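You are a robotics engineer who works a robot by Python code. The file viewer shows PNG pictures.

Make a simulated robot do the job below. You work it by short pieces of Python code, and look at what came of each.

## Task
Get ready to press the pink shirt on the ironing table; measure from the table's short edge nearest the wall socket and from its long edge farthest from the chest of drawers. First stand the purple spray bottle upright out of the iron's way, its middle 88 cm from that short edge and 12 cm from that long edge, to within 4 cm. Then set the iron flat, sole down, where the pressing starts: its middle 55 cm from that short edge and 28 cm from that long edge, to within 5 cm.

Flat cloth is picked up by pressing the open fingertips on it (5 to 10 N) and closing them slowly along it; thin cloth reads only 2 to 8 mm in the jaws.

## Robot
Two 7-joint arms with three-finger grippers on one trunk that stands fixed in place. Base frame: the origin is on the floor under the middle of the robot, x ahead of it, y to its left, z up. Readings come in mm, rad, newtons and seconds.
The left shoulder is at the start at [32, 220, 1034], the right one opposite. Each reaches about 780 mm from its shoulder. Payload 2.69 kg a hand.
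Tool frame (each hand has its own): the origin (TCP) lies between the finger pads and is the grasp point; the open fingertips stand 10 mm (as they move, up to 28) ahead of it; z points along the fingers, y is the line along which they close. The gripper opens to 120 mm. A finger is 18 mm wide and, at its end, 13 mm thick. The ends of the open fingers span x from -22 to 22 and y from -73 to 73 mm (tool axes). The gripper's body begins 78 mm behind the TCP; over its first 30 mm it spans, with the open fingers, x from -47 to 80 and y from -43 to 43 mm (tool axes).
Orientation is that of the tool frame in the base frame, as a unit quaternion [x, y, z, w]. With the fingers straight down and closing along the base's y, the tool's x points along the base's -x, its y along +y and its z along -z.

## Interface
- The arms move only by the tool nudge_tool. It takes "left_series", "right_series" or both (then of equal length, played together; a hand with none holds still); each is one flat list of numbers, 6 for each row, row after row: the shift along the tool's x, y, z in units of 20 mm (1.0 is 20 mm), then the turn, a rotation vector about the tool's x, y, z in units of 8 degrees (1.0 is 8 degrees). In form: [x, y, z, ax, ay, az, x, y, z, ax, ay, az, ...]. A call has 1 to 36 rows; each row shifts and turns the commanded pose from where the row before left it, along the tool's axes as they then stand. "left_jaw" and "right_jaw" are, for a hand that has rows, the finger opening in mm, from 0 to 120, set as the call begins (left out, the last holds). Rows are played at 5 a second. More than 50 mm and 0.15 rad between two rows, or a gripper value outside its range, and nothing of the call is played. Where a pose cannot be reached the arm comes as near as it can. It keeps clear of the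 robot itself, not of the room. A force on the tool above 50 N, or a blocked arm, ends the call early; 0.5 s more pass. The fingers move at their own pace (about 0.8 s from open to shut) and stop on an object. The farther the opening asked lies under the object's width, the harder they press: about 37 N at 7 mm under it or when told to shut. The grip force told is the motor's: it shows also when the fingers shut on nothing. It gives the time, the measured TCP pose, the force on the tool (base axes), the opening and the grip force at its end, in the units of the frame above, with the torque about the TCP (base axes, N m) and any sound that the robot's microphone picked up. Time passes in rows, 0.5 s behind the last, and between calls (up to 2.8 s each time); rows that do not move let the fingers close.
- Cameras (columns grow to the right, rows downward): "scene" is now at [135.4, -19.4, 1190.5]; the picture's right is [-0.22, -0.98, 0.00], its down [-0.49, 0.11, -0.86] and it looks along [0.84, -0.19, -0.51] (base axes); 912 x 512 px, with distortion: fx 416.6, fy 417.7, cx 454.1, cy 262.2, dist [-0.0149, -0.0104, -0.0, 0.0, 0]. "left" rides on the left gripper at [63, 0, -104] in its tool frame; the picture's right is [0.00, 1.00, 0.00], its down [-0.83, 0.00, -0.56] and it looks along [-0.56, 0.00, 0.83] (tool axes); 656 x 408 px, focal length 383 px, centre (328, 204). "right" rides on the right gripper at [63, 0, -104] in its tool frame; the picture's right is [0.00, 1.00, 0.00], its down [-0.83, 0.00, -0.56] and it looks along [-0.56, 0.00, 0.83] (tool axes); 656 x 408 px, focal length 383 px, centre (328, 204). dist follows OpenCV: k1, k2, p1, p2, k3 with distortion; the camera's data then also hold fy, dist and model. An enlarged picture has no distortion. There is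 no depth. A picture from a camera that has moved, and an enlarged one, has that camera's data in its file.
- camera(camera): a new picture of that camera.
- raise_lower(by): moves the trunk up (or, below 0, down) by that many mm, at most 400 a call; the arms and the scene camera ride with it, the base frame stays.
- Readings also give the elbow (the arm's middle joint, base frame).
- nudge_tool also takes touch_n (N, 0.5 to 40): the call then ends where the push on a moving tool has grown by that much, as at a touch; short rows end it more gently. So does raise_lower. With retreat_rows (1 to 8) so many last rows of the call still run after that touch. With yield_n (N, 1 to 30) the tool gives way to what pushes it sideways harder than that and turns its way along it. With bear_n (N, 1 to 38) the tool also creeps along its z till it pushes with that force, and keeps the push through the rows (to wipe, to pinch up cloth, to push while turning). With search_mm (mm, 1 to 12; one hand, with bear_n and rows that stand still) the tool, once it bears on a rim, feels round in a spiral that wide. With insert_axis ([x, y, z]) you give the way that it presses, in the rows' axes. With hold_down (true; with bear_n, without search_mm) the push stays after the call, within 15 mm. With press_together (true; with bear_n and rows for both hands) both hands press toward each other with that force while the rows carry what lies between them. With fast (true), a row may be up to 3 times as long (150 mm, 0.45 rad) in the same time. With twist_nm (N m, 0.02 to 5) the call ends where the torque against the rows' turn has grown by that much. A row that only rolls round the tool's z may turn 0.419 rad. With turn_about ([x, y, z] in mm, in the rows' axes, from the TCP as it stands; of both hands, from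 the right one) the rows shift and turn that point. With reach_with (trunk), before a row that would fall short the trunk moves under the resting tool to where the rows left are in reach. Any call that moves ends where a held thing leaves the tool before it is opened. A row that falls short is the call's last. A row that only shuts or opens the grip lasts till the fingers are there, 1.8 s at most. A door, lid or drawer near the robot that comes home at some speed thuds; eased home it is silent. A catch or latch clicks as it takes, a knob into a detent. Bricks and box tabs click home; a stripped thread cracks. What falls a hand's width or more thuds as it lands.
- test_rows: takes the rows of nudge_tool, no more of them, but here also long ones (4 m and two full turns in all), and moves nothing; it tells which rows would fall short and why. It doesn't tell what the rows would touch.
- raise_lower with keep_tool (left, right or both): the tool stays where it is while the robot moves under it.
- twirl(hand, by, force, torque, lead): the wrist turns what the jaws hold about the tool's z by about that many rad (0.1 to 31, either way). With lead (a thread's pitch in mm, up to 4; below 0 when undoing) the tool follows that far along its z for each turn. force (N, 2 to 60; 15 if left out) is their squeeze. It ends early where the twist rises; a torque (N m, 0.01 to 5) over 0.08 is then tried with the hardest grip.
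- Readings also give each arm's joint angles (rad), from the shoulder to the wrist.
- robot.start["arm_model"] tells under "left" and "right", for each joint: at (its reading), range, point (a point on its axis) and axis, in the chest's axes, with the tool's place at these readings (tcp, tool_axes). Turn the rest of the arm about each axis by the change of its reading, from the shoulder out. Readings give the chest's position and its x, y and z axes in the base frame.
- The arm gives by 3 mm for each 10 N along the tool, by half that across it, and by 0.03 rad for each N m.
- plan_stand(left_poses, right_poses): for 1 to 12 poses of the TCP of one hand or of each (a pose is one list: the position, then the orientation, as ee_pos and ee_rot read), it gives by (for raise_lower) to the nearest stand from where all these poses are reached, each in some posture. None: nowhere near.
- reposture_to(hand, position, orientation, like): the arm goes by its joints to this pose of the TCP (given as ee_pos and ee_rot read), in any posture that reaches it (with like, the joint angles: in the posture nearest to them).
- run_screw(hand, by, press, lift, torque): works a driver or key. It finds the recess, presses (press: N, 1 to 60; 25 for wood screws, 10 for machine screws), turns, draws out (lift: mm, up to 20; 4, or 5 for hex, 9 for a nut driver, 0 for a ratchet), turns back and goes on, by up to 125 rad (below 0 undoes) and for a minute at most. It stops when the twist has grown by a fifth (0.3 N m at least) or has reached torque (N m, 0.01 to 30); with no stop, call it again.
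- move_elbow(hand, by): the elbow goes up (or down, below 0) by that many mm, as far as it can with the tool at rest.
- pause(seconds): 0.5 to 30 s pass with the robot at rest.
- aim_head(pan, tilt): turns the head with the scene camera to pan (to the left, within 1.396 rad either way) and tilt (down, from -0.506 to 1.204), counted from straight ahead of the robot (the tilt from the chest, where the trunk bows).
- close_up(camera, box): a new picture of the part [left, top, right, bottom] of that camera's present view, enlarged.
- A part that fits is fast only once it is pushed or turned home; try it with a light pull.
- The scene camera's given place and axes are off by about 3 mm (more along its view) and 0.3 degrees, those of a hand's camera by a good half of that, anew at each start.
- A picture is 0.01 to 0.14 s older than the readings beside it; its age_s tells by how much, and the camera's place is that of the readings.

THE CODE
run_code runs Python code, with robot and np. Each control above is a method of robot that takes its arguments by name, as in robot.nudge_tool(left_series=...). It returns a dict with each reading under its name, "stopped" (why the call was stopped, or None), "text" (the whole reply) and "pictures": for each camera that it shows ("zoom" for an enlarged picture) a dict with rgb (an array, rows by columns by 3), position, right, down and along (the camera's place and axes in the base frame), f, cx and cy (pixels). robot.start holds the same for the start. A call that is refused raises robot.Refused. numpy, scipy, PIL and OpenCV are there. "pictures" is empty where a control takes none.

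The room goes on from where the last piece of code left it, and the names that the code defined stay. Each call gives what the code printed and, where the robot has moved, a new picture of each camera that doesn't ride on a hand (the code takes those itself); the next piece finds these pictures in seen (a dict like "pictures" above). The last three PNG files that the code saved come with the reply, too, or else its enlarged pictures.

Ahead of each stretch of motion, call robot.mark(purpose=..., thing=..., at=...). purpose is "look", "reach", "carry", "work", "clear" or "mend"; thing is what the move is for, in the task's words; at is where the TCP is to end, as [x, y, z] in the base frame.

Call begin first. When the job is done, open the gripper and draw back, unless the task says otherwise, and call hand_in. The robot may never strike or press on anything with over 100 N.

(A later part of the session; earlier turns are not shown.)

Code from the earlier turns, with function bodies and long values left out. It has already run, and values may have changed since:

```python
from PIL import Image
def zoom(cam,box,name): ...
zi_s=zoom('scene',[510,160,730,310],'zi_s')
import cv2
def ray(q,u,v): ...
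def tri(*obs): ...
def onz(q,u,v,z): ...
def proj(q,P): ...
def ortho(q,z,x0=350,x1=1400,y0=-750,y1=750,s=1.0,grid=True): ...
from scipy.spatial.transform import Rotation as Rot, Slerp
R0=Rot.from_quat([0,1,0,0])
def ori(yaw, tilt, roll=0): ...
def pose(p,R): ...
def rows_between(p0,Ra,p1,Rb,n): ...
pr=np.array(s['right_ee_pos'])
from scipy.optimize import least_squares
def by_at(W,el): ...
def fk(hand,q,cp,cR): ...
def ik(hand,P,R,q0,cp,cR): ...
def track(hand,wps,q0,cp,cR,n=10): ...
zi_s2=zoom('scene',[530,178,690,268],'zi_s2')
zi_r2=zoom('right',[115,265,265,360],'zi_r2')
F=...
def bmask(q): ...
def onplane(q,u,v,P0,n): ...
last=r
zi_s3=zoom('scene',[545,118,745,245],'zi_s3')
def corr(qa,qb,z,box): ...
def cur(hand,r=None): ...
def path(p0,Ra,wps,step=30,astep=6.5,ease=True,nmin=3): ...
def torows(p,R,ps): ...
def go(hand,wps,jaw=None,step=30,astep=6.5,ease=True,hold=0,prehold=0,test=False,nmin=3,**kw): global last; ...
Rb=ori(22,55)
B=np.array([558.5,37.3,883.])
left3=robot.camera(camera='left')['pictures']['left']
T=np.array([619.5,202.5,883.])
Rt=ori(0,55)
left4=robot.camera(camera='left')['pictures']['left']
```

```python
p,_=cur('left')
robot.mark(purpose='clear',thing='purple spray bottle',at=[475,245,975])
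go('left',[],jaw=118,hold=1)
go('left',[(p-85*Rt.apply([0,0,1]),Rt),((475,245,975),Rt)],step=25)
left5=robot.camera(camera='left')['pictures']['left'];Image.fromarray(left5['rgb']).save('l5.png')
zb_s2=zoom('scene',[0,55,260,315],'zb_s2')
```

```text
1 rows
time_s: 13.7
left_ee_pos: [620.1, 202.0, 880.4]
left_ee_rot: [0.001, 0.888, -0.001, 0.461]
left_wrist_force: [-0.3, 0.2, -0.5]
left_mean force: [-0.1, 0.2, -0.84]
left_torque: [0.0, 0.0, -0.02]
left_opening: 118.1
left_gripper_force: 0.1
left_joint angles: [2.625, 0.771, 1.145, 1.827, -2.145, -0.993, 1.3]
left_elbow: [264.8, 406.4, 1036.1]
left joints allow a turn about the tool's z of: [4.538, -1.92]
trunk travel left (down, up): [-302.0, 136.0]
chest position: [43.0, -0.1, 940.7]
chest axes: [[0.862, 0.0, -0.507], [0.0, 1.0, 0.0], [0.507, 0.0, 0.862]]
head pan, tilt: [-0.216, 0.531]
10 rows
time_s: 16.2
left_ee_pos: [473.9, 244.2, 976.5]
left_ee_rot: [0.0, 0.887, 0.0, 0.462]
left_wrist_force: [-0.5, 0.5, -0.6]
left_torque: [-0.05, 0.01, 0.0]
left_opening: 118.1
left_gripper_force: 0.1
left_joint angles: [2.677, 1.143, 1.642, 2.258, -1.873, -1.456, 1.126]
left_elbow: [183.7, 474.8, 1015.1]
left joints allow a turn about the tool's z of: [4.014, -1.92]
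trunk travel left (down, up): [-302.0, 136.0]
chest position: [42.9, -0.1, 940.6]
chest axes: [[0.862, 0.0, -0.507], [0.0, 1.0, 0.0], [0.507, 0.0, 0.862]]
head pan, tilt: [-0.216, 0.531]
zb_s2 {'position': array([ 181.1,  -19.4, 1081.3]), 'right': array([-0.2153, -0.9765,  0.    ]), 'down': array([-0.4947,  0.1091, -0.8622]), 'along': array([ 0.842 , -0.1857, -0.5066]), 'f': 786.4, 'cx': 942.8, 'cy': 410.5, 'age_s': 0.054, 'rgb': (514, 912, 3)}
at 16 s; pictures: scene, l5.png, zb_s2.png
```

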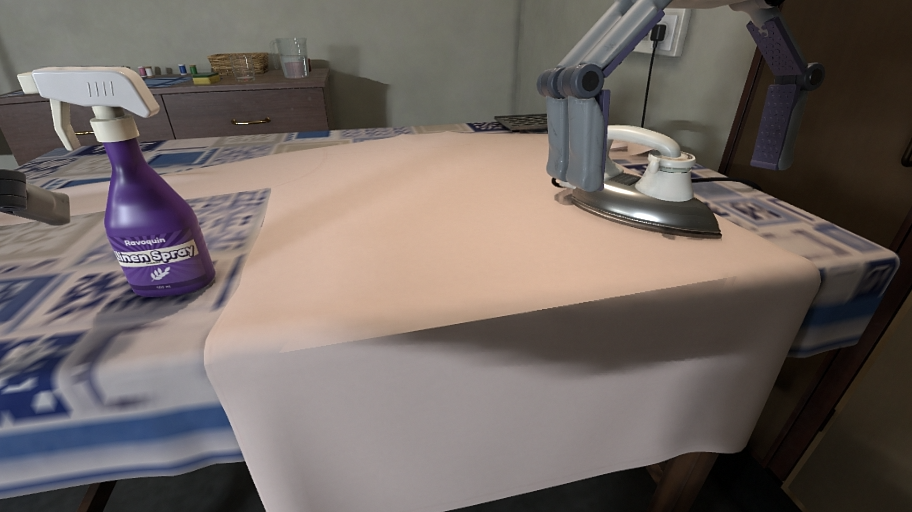

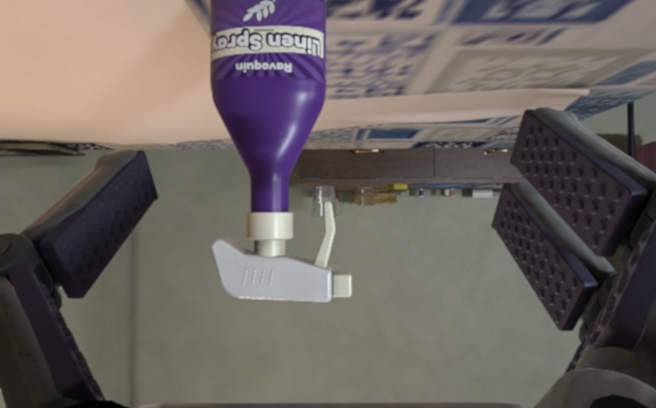

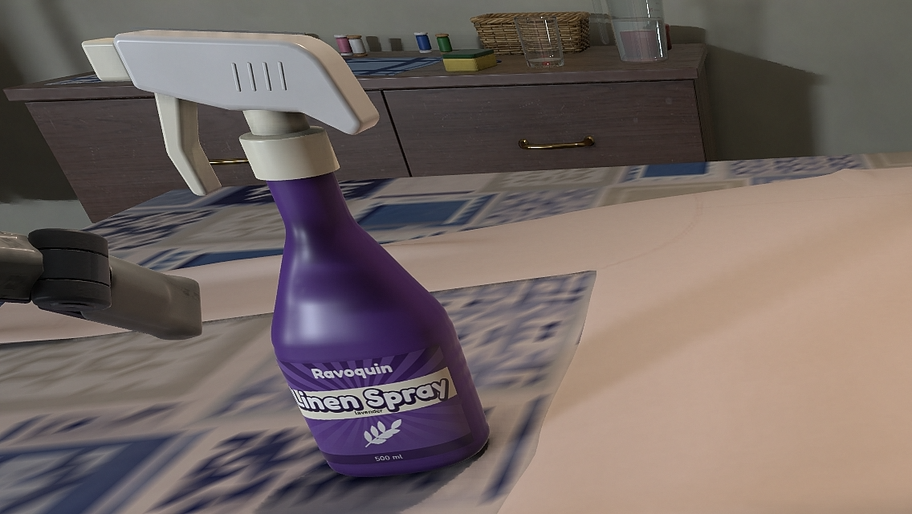

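```python
print('bottle collar',tri((zb_s2,283,133),(left5,270,238)),'label',tri((zb_s2,352,372),(left5,263,68)))
tip=np.array([584.4,-474.2,0]);hd=np.radians(32.8)
ax=np.array([np.cos(hd),np.sin(hd),0]);ac=np.array([-np.sin(hd),np.cos(hd),0])
def loc(P): P=np.array(P)-tip;return np.array([P@ax,P@ac,P[2]]).round(1)
for k,P in dict(g2=(687.5,-406.3,949.4),lever=(644.1,-390,921.2),heel=(743,-333.9,828.8),plate=(683.7,-387.9,875)).items(): print(k,loc(P))
for k in ('g1','g2'): print(k,loc(onplane(zi_s2,*F[k][0],tip,ac)))
print('heeltop',loc(onplane(zi_s2,230,48,tip,ac)))
def side(q,off=0,s=4):
    A,Z=np.meshgrid(np.arange(-10,260,1/s),np.arange(980,820,-1/s))
    P=tip+A.reshape(-1,1)*ax+off*ac+Z.reshape(-1,1)*np.array([0,0,1])
    uv=proj(q,P).astype(np.float32)
    im=cv2.remap(q['rgb'],uv[:,0].reshape(A.shape),uv[:,1].reshape(A.shape),cv2.INTER_CUBIC)
    for a in range(0,260,20): cv2.line(im,((a+10)*s,0),((a+10)*s,im.shape[0]),(0,200,0),1);cv2.putText(im,str(a),((a+10)*s+2,14),0,0.5,(255,255,0),1)
    for z in range(840,980,20): cv2.line(im,(0,(980-z)*s),(im.shape[1],(980-z)*s),(0,200,0),1);cv2.putText(im,str(z),(2,(980-z)*s-2),0,0.5,(255,255,0),1)
    return im
Image.fromarray(np.vstack([side(zi_s3),side(zi_s)])).save('side.png')
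```

```text
bottle collar (array([ 629.7,  203.1, 1004.1]), [1.4, 1.4]) label (array([601.6, 202.7, 890.2]), [1.1, 1.1])
g2 [123.4   1.2 949.4]
lever [ 95.8  38.4 921.2]
heel [209.3  32.  828.8]
plate [130.2  18.7 875. ]
g1 [183.2  -0.  946.7]
g2 [123.6   0.  948.9]
heeltop [207.3   0.  941.5]
at 16 s; pictures: side.png
```

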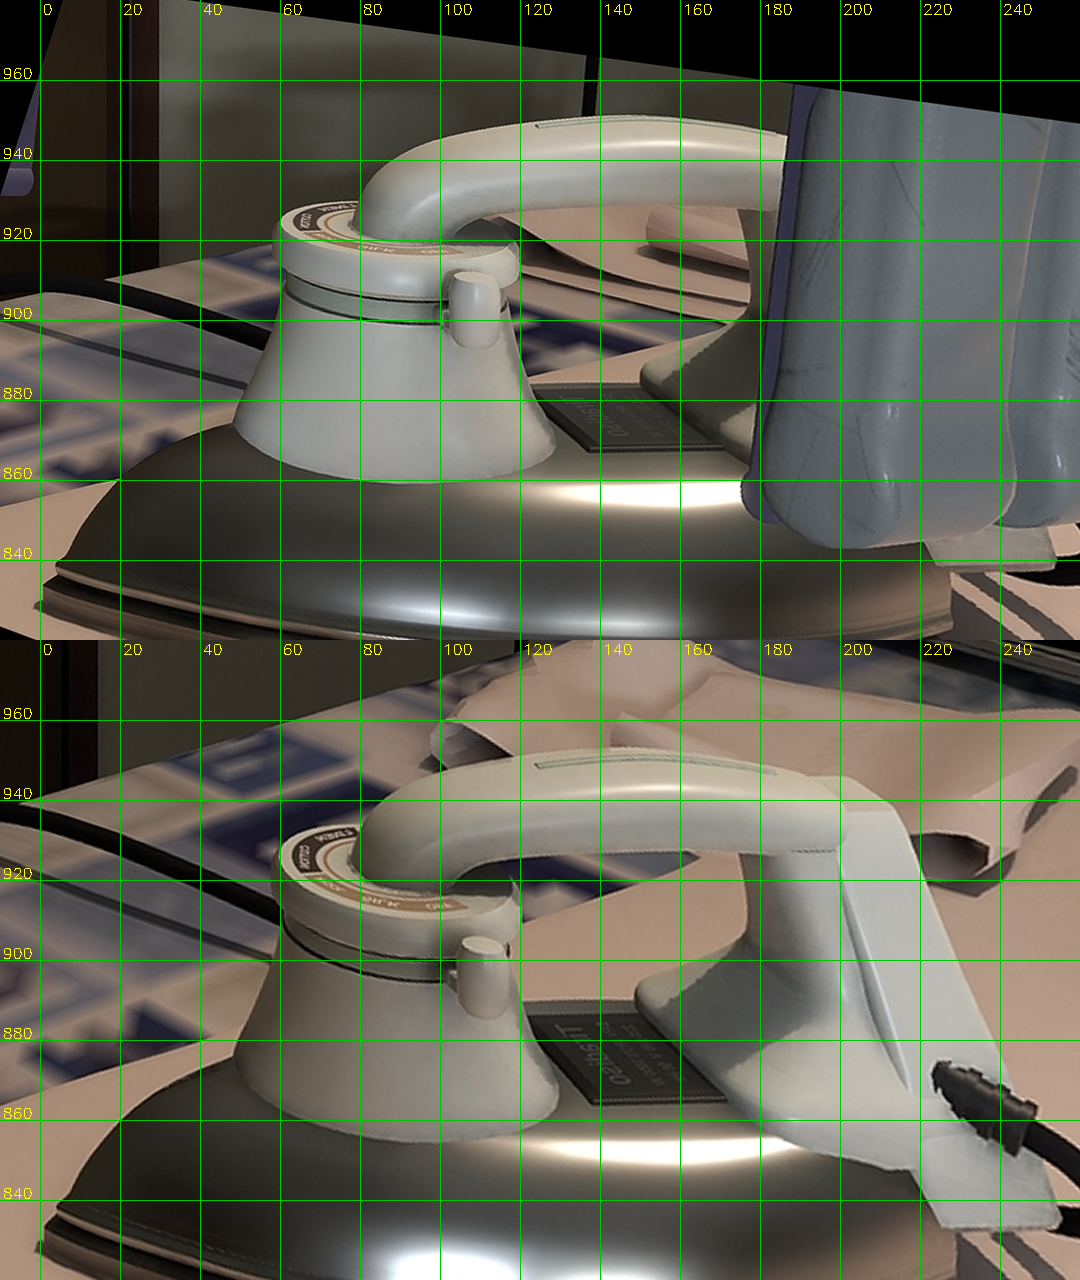

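```python
up=np.array([0,0,1.])
G=tip+143*ax+943*up
for tilt in (63,66):
  for xx in (795,800,805):
    Rg=ori(32.8,tilt);Rp=ori(10,tilt);E=np.array([xx,-123,943.])
    print(tilt,xx,go('right',[(G-55*ax+55*up,Rg),(G,Rg),(G+30*up,Rg),((750,-260,985),ori(20,tilt)),(E+[-5,-10,22],Rp),(E,Rp)],step=30,test=True))
```

```text
63 795 right hand would fall short: row 14, 17 (row 14: the arm is stretched; short by 9.0 mm and 0.0 rad; another posture of the arm reaches the last pose; with reach_with the robot looks for a place from which the rows are in reach)
63 800 right hand would fall short: row 14, 16, 17 (row 14: the arm is stretched; short by 10.0 mm and 0.0 rad; another posture of the arm reaches the last pose; with reach_with the robot looks for a place from which the rows are in reach)
63 805 right hand would fall short: row 14, 17 (row 14: the arm is stretched; short by 10.0 mm and 0.0 rad; no clear posture reaches the last pose from here; with reach_with the robot looks for a place from which the rows are in reach)
66 795 right hand would fall short: row 16, 17 (row 16: the arm is stretched; short by 24.0 mm and 0.0 rad; another posture of the arm reaches the last pose; with reach_with the robot looks for a place from which the rows are in reach)
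66 800 right hand would fall short: row 16, 17 (row 16: the arm is stretched; short by 23.0 mm and 0.0 rad; another posture of the arm reaches the last pose; with reach_with the robot looks for a place from which the rows are in reach)
66 805 right hand would fall short: row 16, 17 (row 16: the arm is stretched; short by 23.0 mm and 0.0 rad; another posture of the arm reaches the last pose; with reach_with the robot looks for a place from which the rows are in reach)
at 16 s; pictures: scene
```

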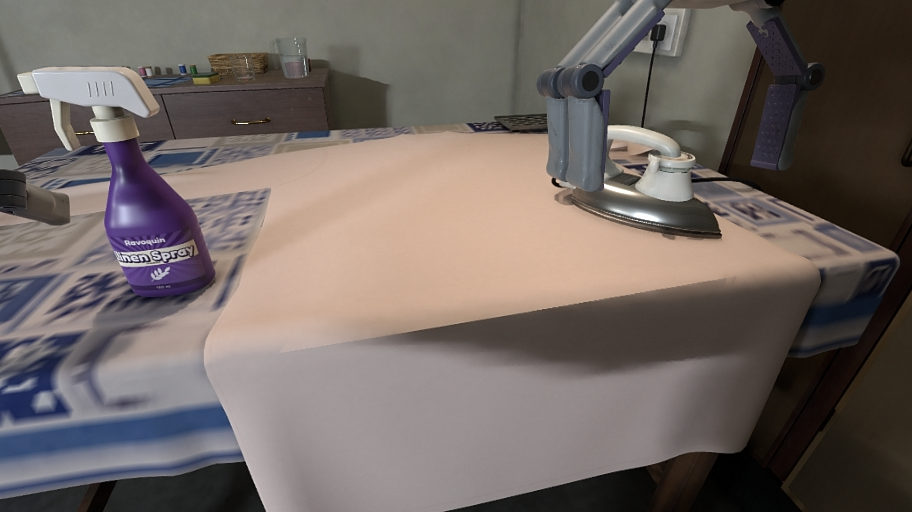

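```python
cp=np.array(last['chest position']);cR=np.array(last['chest axes']).T
SH=cp+cR@np.array([20,-220.2,0])
def ext(P,R): return round(float(np.linalg.norm(np.array(P)-220.4*R.apply([0,0,1])-SH)),1)
tilt=66
Rg=ori(29,tilt);Rp=ori(8,tilt);E=np.array([798,-124,943.])
preI=G-55*ax+50*up
wps=[(preI,Rg),(G,Rg),(G+[0,4,25],ori(26,tilt)),((750,-260,985),ori(17,tilt)),(E+[-6,-12,22],Rp),(E,Rp)]
print([ext(*w) for w in wps])
t=go('right',wps,step=30,test=True);print(t)
if t.startswith('every'):
    robot.mark(purpose='reach',thing='iron',at=[float(x) for x in G])
    go('right',[(preI,Rg)],jaw=58,step=27,astep=6)
    right2=robot.camera(camera='right')['pictures']['right']
    im=cv2.resize(right2['rgb'],None,fx=2,fy=2,interpolation=cv2.INTER_CUBIC)
    for a,c,z in [(123.5,0,949.2),(183.2,0,946.7),(207.3,0,941.5),(95.8,38.4,921.2),(89,0,923.5)]:
        q=proj(right2,tip+a*ax+c*ac+z*up)[0]*2;cv2.circle(im,tuple(int(x) for x in q),3,(0,255,0),-1)
    Image.fromarray(im).save('r2.png')
    zi_s4=zoom('scene',[530,40,790,250],'zi_s4')
```

```text
[541.9, 552.2, 546.8, 527.1, 549.7, 552.3]
every row is in reach
16 rows
time_s: 19.9
right_ee_pos: [658.7, -427.7, 994.1]
right_ee_rot: [-0.212, 0.811, 0.137, 0.527]
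right_wrist_force: [0.1, 0.1, 0.6]
right_torque: [-0.01, -0.01, 0.0]
right_opening: 58.2
right_gripper_force: 0.0
right_joint angles: [2.398, 0.942, 1.688, 0.723, -0.942, -1.068, -0.81]
right_elbow: [241.4, -441.2, 991.0]
right joints allow a turn about the tool's z of: [4.014, -2.269]
trunk travel left (down, up): [-302.0, 136.0]
chest position: [42.8, -0.2, 941.2]
chest axes: [[0.8624, 0.0, -0.5063], [0.0, 1.0, 0.0001], [0.5063, 0.0, 0.8624]]
head pan, tilt: [-0.216, 0.531]
zi_s4 {'position': array([ 181. ,  -19.5, 1081.8]), 'right': array([-2.154e-01, -9.765e-01, -1.000e-04]), 'down': array([-0.4947,  0.1091, -0.8622]), 'along': array([ 0.842 , -0.1857, -0.5066]), 'f': 995.3, 'cx': -46.3, 'cy': 542.7, 'age_s': 0.053, 'rgb': (514, 912, 3)}
at 20 s; pictures: scene, r2.png, zi_s4.png
```

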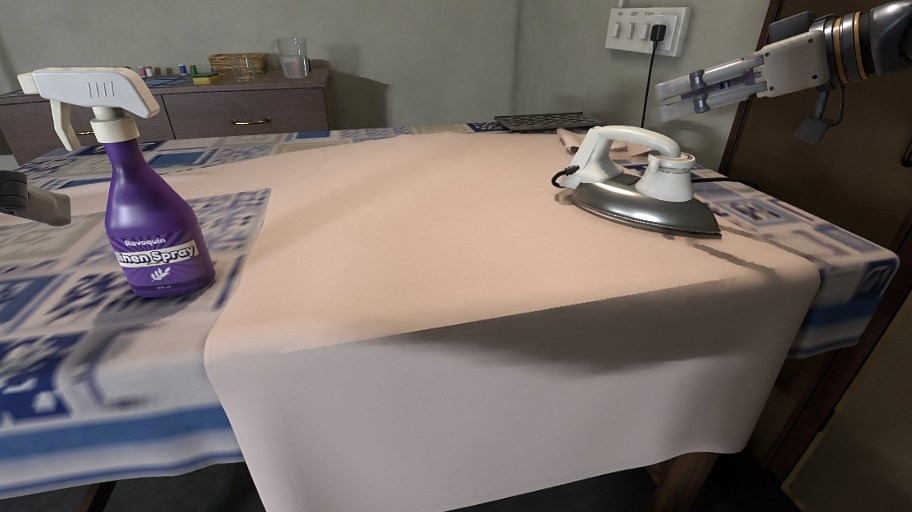

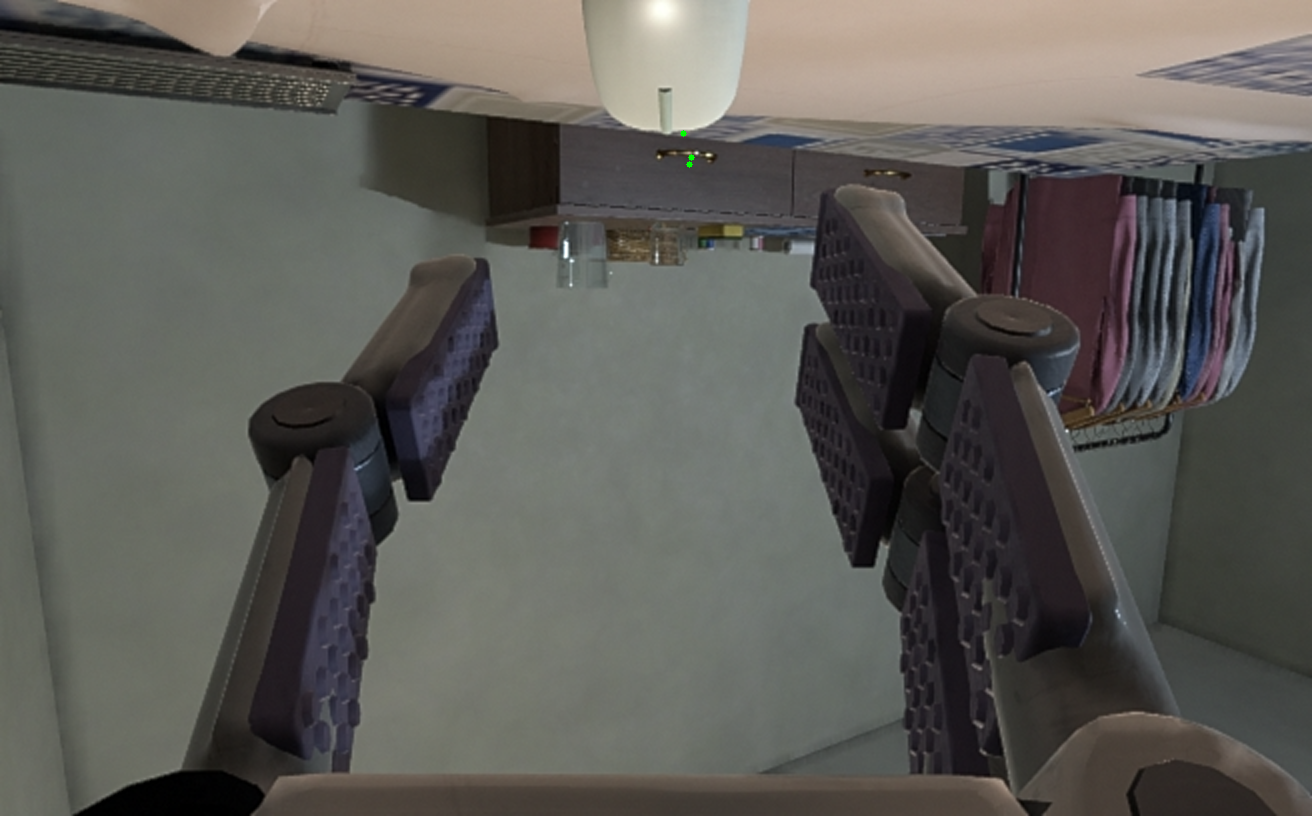

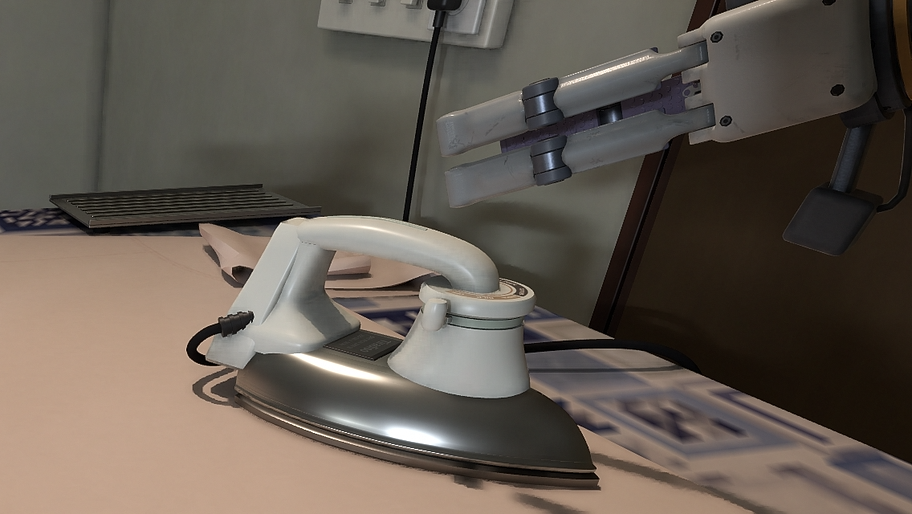

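```python
p,R=cur('right')
print('cam in tool',R.inv().apply(right2['position']-p).round(1),R.inv().apply(right2['along']).round(4),R.inv().apply(right2['right']).round(4))
print('cam0 in tool',R0.inv().apply(right0['position']-pr).round(1),R0.inv().apply(right0['along']).round(4))
for obs in [((right2,332.3,44),(zi_s3,475,57)),((right2,332.3,44),(zi_s2,496,96)),((right2,332.3,44),(zi_r2,210,265))]:
    P,e=tri(*obs);print(P,e,loc(P))
zh=zoom('scene',[620,50,780,140],'zh')
im=zh['rgb'].copy()
for x in (-22,-4,4,22):
    for y in (29,42):
        a=proj(zh,p+R.apply([[x,y,25],[x,y,-20]])).astype(int);cv2.line(im,tuple(map(int,a[0])),tuple(map(int,a[1])),(0,255,0) if y==42 else (255,0,0),1)
Image.fromarray(im).save('zh2.png')
im=cv2.resize(right2['rgb'],None,fx=2,fy=2,interpolation=cv2.INTER_CUBIC)
for x,y in [(-22,29),(-4,29),(4,29),(22,29),(-9,-29),(9,-29)]:
    a=(proj(right2,p+R.apply([[x,y,25],[x,y,-20]]))*2).astype(int);cv2.line(im,tuple(map(int,a[0])),tuple(map(int,a[1])),(0,255,0),1)
Image.fromarray(im).save('r2b.png')
```

```text
cam in tool [  65.1   -1.5 -102.6] [-5.569e-01 -8.000e-04  8.307e-01] [0.0036 1.     0.0032]
cam0 in tool [  60.8    1.3 -102.5] [-0.5557  0.0019  0.8314]
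[ 691.9 -410.   944.3] [3.9, 3.9] [125.1  -4.3 944.3]
[ 692.3 -410.3  943.6] [3.3, 3.3] [125.3  -4.7 943.6]
[ 695.4 -407.7  939.6] [0.2, 0.2] [129.3  -4.2 939.6]
zh {'position': array([ 181. ,  -19.5, 1081.8]), 'right': array([-2.154e-01, -9.765e-01, -1.000e-04]), 'down': array([-0.4947,  0.1091, -0.8622]), 'along': array([ 0.842 , -0.1857, -0.5066]), 'f': 2276.6, 'cx': -910.3, 'cy': 1182.8, 'age_s': 0.053, 'rgb': (514, 912, 3)}
at 20 s; pictures: zh.png, zh2.png, r2b.png
```

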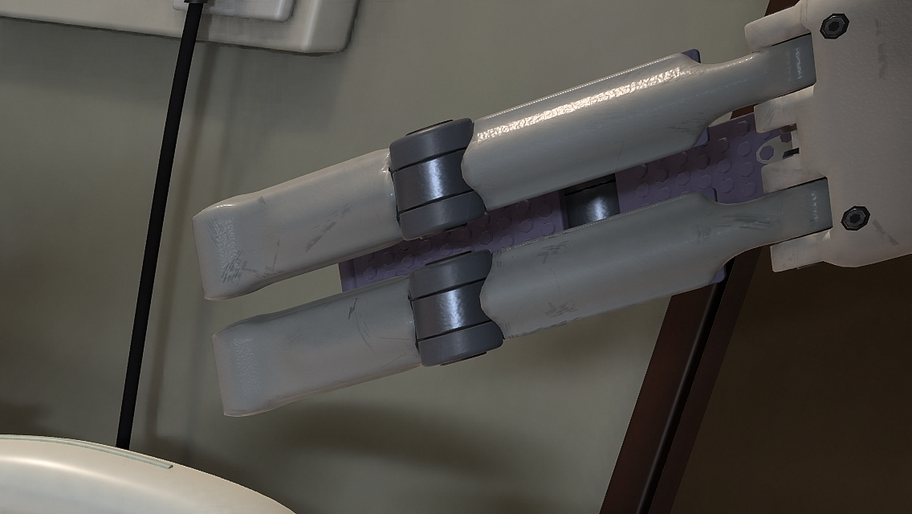

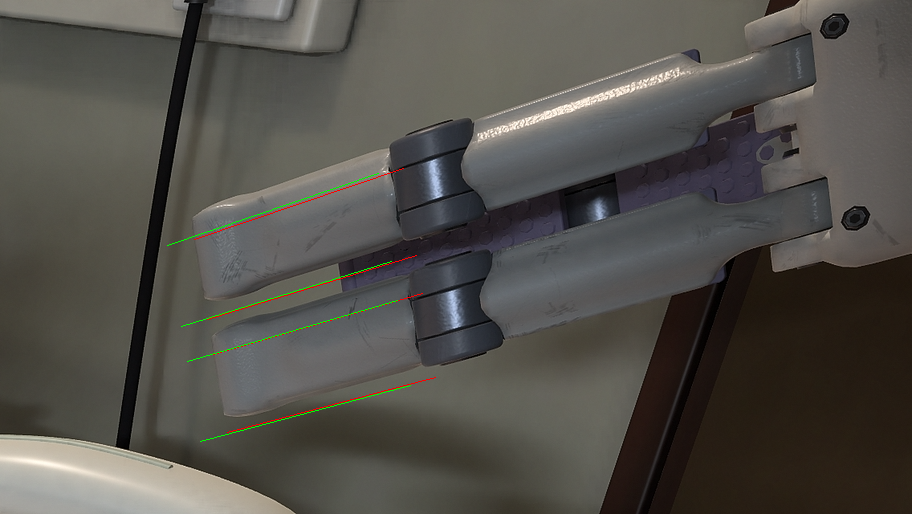

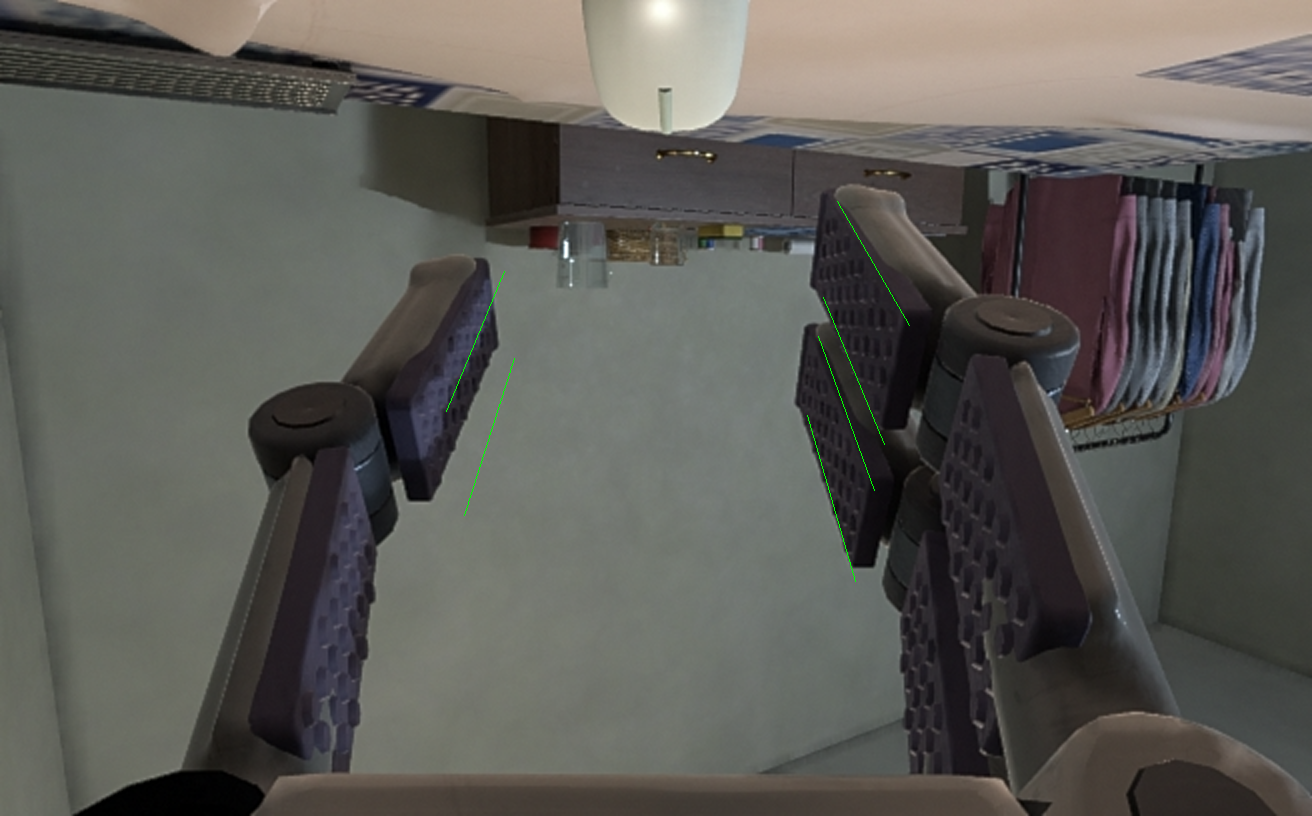

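```python
G=tip+145*ax-1.0*ac+937*up
print(ext(G,Rg))
robot.mark(purpose='reach',thing='iron',at=[float(x) for x in G])
go('right',[(G,Rg)],step=15)
right3=robot.camera(camera='right')['pictures']['right']
Image.fromarray(cv2.resize(right3['rgb'],None,fx=2,fy=2,interpolation=cv2.INTER_CUBIC)).save('r3.png')
zi_s5=zoom('scene',[545,90,785,245],'zi_s5')
```

```text
552.9
8 rows
time_s: 21.7
right_ee_pos: [706.6, -396.9, 937.1]
right_ee_rot: [-0.211, 0.812, 0.136, 0.528]
right_wrist_force: [0.0, -0.3, 0.0]
right_torque: [0.01, 0.02, 0.03]
right_opening: 58.2
right_gripper_force: 0.0
right_joint angles: [2.265, 0.792, 1.695, 0.572, -0.869, -0.962, -0.922]
right_elbow: [282.3, -407.9, 972.5]
right joints allow a turn about the tool's z of: [4.014, -2.094]
trunk travel left (down, up): [-302.0, 136.0]
chest position: [42.9, -0.1, 941.2]
chest axes: [[0.8623, 0.0, -0.5064], [0.0, 1.0, 0.0], [0.5064, 0.0, 0.8623]]
head pan, tilt: [-0.216, 0.531]
zi_s5 {'position': array([ 181.1,  -19.4, 1081.8]), 'right': array([-0.2154, -0.9765,  0.    ]), 'down': array([-0.4948,  0.1091, -0.8621]), 'along': array([ 0.8419, -0.1857, -0.5067]), 'f': 1354.3, 'cx': -240.6, 'cy': 569.4, 'age_s': 0.045, 'rgb': (514, 912, 3)}
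at 22 s; pictures: scene, r3.png, zi_s5.png
```

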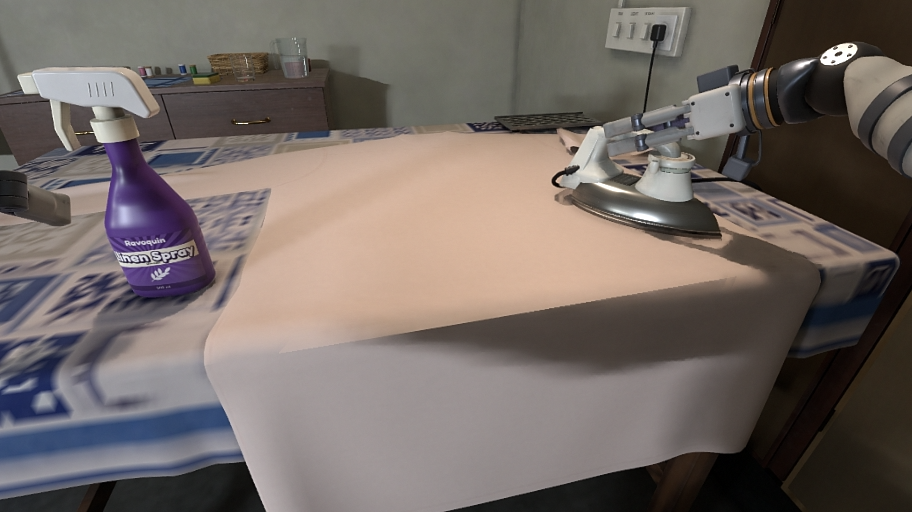

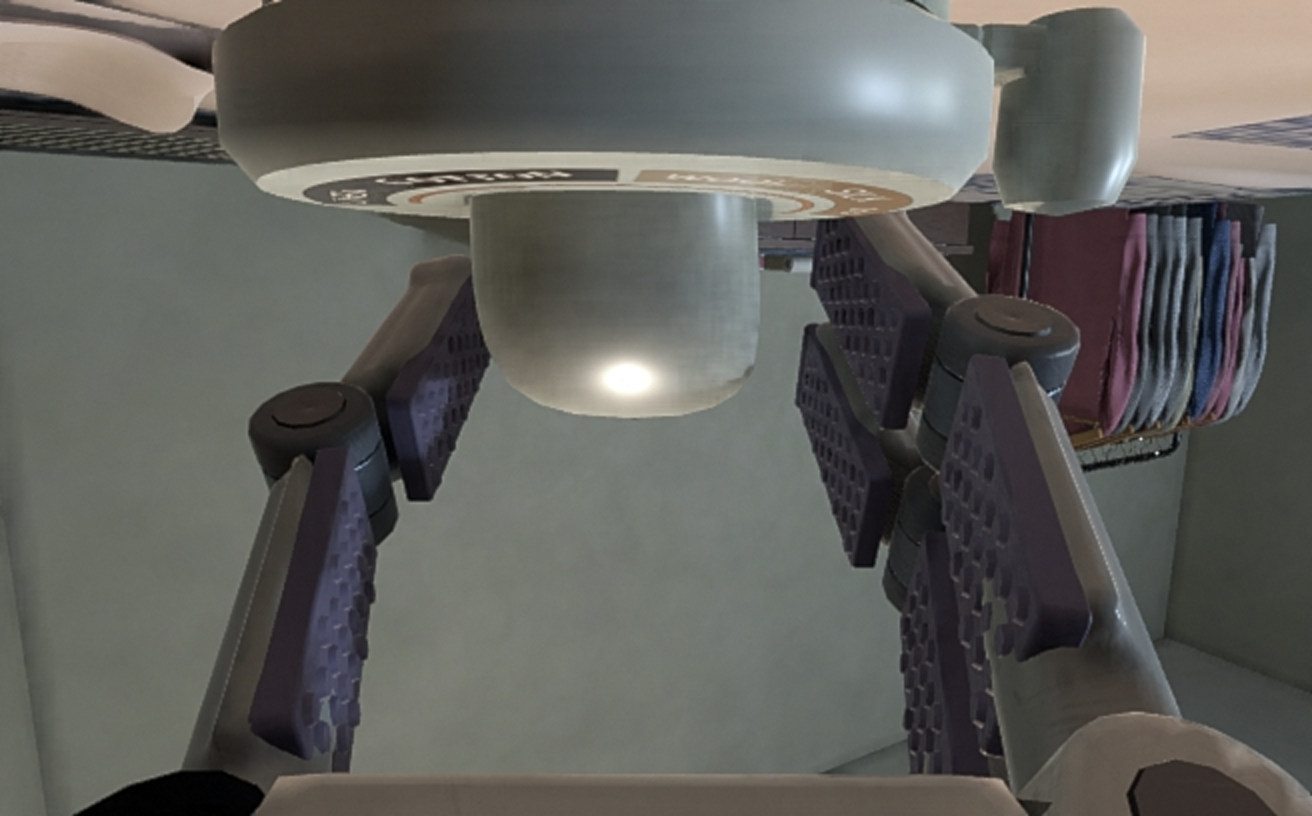

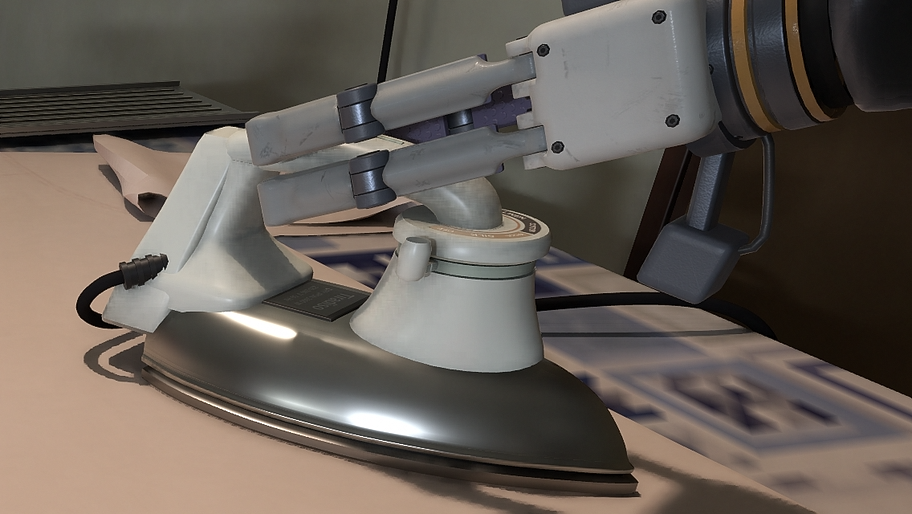

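```python
p,R=cur('right')
obs=[((822,193),'o',1,1,0),((811,283),'i',1,1,0),((905,308),'o',1,1,1),((884,425),'i',1,1,1),((805,327),'i',-1,1,0),((795,403),'o',-1,1,0),((868,476),'i',-1,1,1),((851,563),'o',-1,1,1),((488,262),'t',1,-1,0),((498,345),'t',-1,-1,0),((408,402),'t',1,-1,1),((432,497),'t',-1,-1,1)]
def res(v):
    dx,dy,zt,zr,c,w=v;q=dict(right3);q['position']=right3['position']+R.apply([dx,dy,0]);o=[]
    for uv,k,sx,sy,rear in obs:
        x=sx*{'o':c+w,'i':c-w,'t':w}[k]
        o+=list(proj(q,p+R.apply([x,sy*29.1,zr if rear else zt]))[0]*2-uv)
    return o
f=least_squares(res,[0,0,22,-25,13,9]);print(f.x.round(1),np.abs(f.fun).max().round(1))
d=R.apply([f.x[0],f.x[1],0])
r3=dict(right3);r3['position']=right3['position']+d
r2=dict(right2);r2['position']=right2['position']+d
for D in (0,3,6,9):
    print(D,'g2',loc(onplane(r2,332.3,44,tip+(123.5+D)*ax,ax)),'sil',loc(onplane(r3,317,208.5,tip+(120+D)*ax,ax)),'dial',loc(onplane(r3,302,94,tip+(79+D)*ax,ax)))
```

```text
[ -1.2   2.5  21.1 -22.9  12.5   8.1] 7.1
0 g2 [123.5  -1.2 941.9] sil [120.   -1.4 941. ] dial [7.900e+01 4.000e-01 9.179e+02]
3 g2 [126.5  -1.4 941.2] sil [123.   -1.7 941.6] dial [ 8.210e+01 -1.000e-01  9.176e+02]
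6 g2 [129.5  -1.6 940.5] sil [126.   -2.  942.2] dial [ 8.500e+01 -4.000e-01  9.172e+02]
9 g2 [132.5  -1.7 939.8] sil [129.   -2.2 942.7] dial [ 8.800e+01 -8.000e-01  9.169e+02]
at 22 s; pictures: none, as the robot has not moved
```

```python
G=tip+148*ax-1.5*ac+933.5*up
go('right',[(G,Rg)],jaw=14,nmin=1,ease=False,hold=3)
zi_s6=zoom('scene',[545,90,785,245],'zi_s6')
right4=robot.camera(camera='right')['pictures']['right'];Image.fromarray(right4['rgb']).save('r4.png')
```

```text
4 rows
time_s: 22.8
right_ee_pos: [709.3, -395.2, 933.2]
right_ee_rot: [-0.21, 0.811, 0.137, 0.528]
right_wrist_force: [1.5, -0.5, 0.1]
right_mean force: [0.26, -1.01, 0.07]
right_torque: [0.07, 0.02, 0.09]
right_opening: 31.3
right_gripper_force: 36.3
right_joint angles: [2.257, 0.775, 1.698, 0.545, -0.86, -0.967, -0.939]
right_elbow: [283.1, -405.0, 968.6]
right joints allow a turn about the tool's z of: [4.014, -2.094]
trunk travel left (down, up): [-302.0, 136.0]
chest position: [42.9, -0.2, 941.2]
chest axes: [[0.8623, 0.0001, -0.5064], [0.0, 1.0, 0.0001], [0.5064, -0.0001, 0.8623]]
head pan, tilt: [-0.216, 0.531]
zi_s6 {'position': array([ 181.1,  -19.5, 1081.8]), 'right': array([-2.153e-01, -9.765e-01, -1.000e-04]), 'down': array([-0.4948,  0.1092, -0.8621]), 'along': array([ 0.8419, -0.1856, -0.5067]), 'f': 1354.3, 'cx': -240.6, 'cy': 569.4, 'age_s': 0.049, 'rgb': (514, 912, 3)}
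at 23 s; pictures: scene, zi_s6.png, r4.png
```

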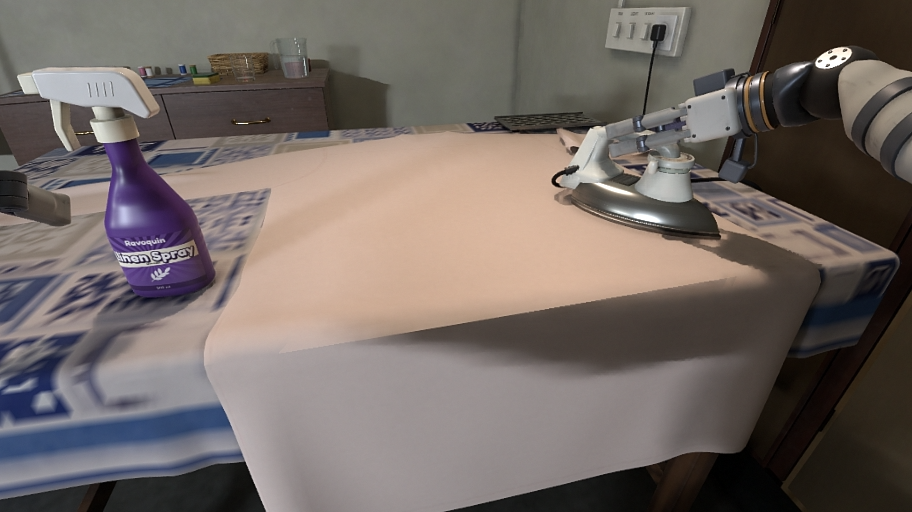

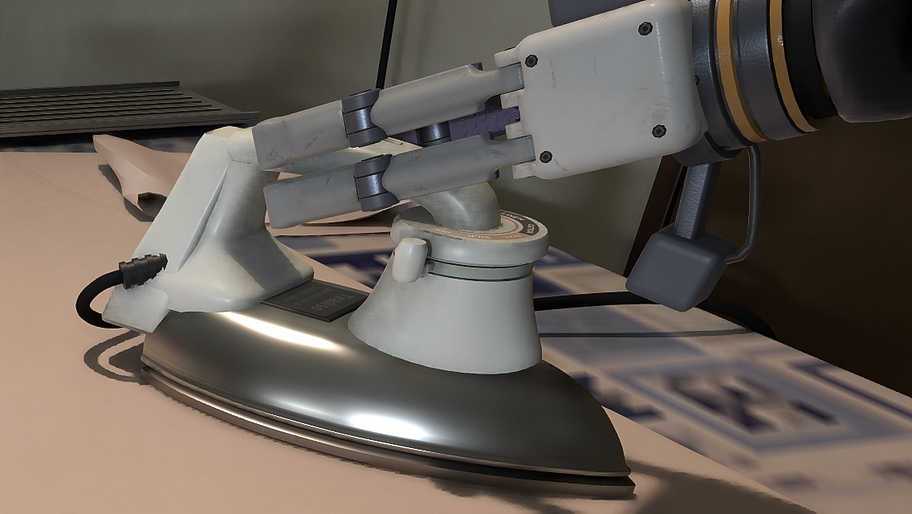

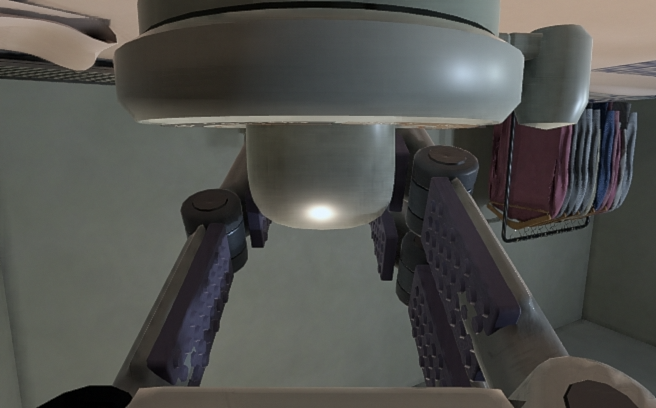

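```python
E=np.array([803,-125,933.5])
robot.mark(purpose='carry',thing='iron',at=[float(x) for x in E])
W1=G+[0,5,32];R1=ori(26.5,tilt);print(ext(W1,R1),ext(E,Rp))
go('right',[(W1,R1)],step=10)
zi_s7=zoom('scene',[535,75,775,240],'zi_s7')
right5=robot.camera(camera='right')['pictures']['right'];Image.fromarray(right5['rgb']).save('r5.png')
```

```text
550.7 555.4
6 rows
time_s: 25.2
right_ee_pos: [710.9, -391.1, 965.2]
right_ee_rot: [-0.194, 0.817, 0.125, 0.529]
right_wrist_force: [-0.1, -1.5, -13.0]
right_torque: [0.04, 0.09, -0.07]
right_opening: 31.3
right_gripper_force: 36.7
right_joint angles: [2.346, 0.787, 1.63, 0.616, -0.916, -0.935, -0.799]
right_elbow: [277.9, -406.0, 987.1]
right joints allow a turn about the tool's z of: [4.014, -2.269]
trunk travel left (down, up): [-302.0, 136.0]
chest position: [44.3, -0.8, 940.3]
chest axes: [[0.8618, 0.0003, -0.5072], [0.0, 1.0, 0.0007], [0.5072, -0.0006, 0.8618]]
head pan, tilt: [-0.216, 0.531]
zi_s7 {'position': array([ 182. ,  -20.1, 1081.6]), 'right': array([-2.153e-01, -9.765e-01, -4.000e-04]), 'down': array([-0.4956,  0.1097, -0.8616]), 'along': array([ 0.8415, -0.1853, -0.5075]), 'f': 1272.1, 'cx': -167.3, 'cy': 581.4, 'age_s': 0.026, 'rgb': (514, 912, 3)}
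at 25 s; pictures: scene, zi_s7.png, r5.png
```

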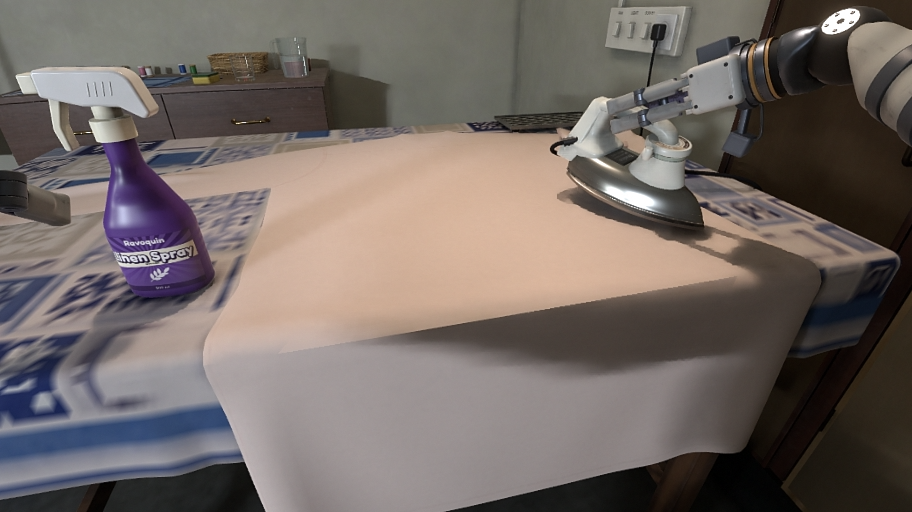

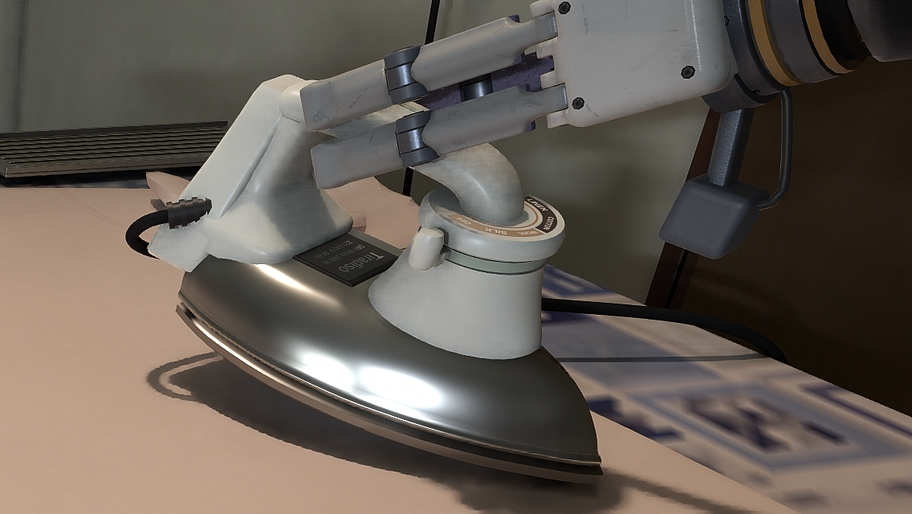

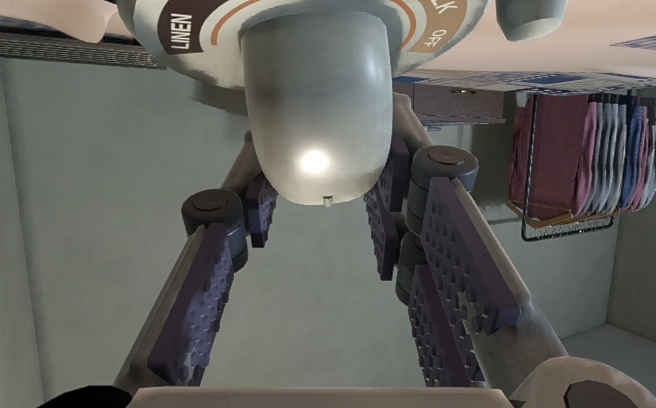

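```python
IP=np.array([(0,0,829.3),(209.3,32,828.8),(95.8,38.4,921.2),(130.2,18.7,875),(207,9.5,941.5)])-[0,0,829]
def ironpose(q,uv,x0,idx=None,flat=False):
    P=IP if idx is None else IP[idx]
    def res(v):
        Rr=Rot.from_euler('ZYX',v[3:],degrees=True)
        o=(proj(q,v[:3]+Rr.apply(P))-uv).ravel()
        return np.r_[o,v[5]*0.5] if not flat else np.r_[o,v[4]*5,v[5]*5,(v[2]-829)*3]
    f=least_squares(res,x0);return f.x,np.abs(f.fun).max()
a6,e6=ironpose(zi_s6,np.array([(633,493),(141,374),(412,243),(330,320),(204,134)]),[584,-474,829,32,0,0])
a7,e7=ironpose(zi_s7,np.array([(600,476),(177,312),(431,233),(353,285),(262,82)]),[590,-460,835,28,-10,0])
print(a6.round(1),e6,a7.round(1),e7)
for a,P in ((a6,(709.3,-395.2,933.2)),(a7,cur('right')[0])):
    print('tcp in iron',Rot.from_euler('ZYX',a[3:],degrees=True).inv().apply(np.array(P)-a[:3]).round(1))
zn=zoom('scene',[650,190,750,250],'zn')
```

```text
[ 5.853e+02 -4.738e+02  8.284e+02  3.230e+01 -1.000e-01 -1.200e+00] 1.95250030607167 [ 608.  -464.2  833.5   29.9  -10.3   -6.9] 3.4548814435690414
tcp in iron [147.   -2.  104.6]
tcp in iron [147.1  -0.9 107.8]
zn {'position': array([ 182. ,  -20.1, 1081.6]), 'right': array([-2.153e-01, -9.765e-01, -4.000e-04]), 'down': array([-0.4956,  0.1097, -0.8616]), 'along': array([ 0.8415, -0.1853, -0.5075]), 'f': 3532.2, 'cx': -1646.7, 'cy': 617.3, 'age_s': 0.026, 'rgb': (514, 912, 3)}
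at 25 s; pictures: zn.png
```

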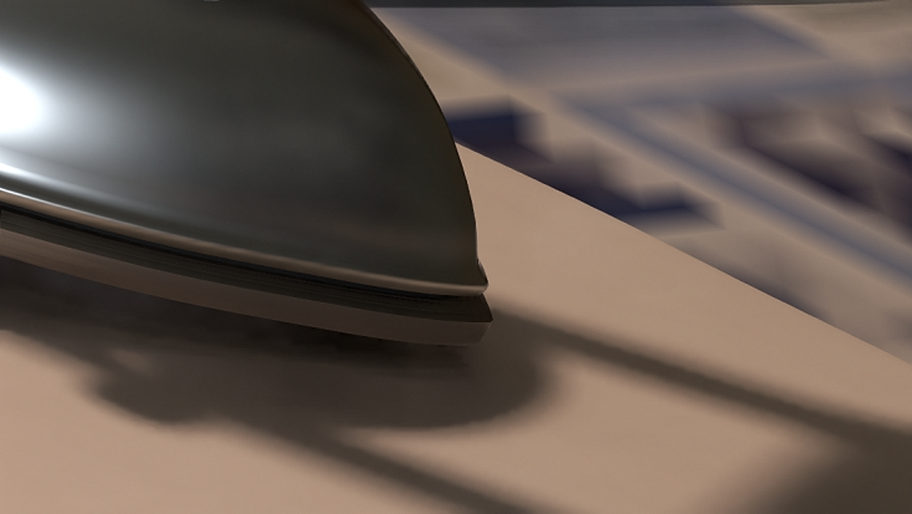

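```python
wps=[((708,-380,995),ori(23,tilt)),((720,-330,1008),ori(20,tilt)),((745,-250,1008),ori(15,tilt))]
print([ext(*w) for w in wps])
t=go('right',wps,step=15,test=True);print(t)
if t.startswith('every'):
    go('right',wps,step=15)
    zi_s8=zoom('scene',[430,10,790,230],'zi_s8')
    right6=robot.camera(camera='right')['pictures']['right'];Image.fromarray(right6['rgb']).save('r6.png')
```

```text
[542.7, 530.4, 524.5]
every row is in reach
14 rows
time_s: 28.5
right_ee_pos: [745.4, -249.6, 1007.1]
right_ee_rot: [-0.109, 0.832, 0.07, 0.539]
right_wrist_force: [0.4, -2.1, -13.0]
right_torque: [0.12, 0.11, -0.21]
right_opening: 31.3
right_gripper_force: 36.9
right_joint angles: [2.552, 0.6, 1.3, 0.958, -1.393, -0.63, 0.134]
right_elbow: [293.6, -361.2, 1038.3]
right joints allow a turn about the tool's z of: [2.967, -3.142]
trunk travel left (down, up): [-302.0, 136.0]
chest position: [44.4, -0.6, 940.6]
chest axes: [[0.862, 0.0002, -0.507], [0.0, 1.0, 0.0005], [0.507, -0.0004, 0.862]]
head pan, tilt: [-0.216, 0.531]
zi_s8 {'position': array([ 182. ,  -19.9, 1081.9]), 'right': array([-2.153e-01, -9.765e-01, -3.000e-04]), 'down': array([-0.4957,  0.1095, -0.8616]), 'along': array([ 0.8414, -0.1854, -0.5076]), 'f': 944.4, 'cx': 91.7, 'cy': 586.4, 'age_s': 0.037, 'rgb': (514, 912, 3)}
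at 29 s; pictures: scene, zi_s8.png, r6.png
```

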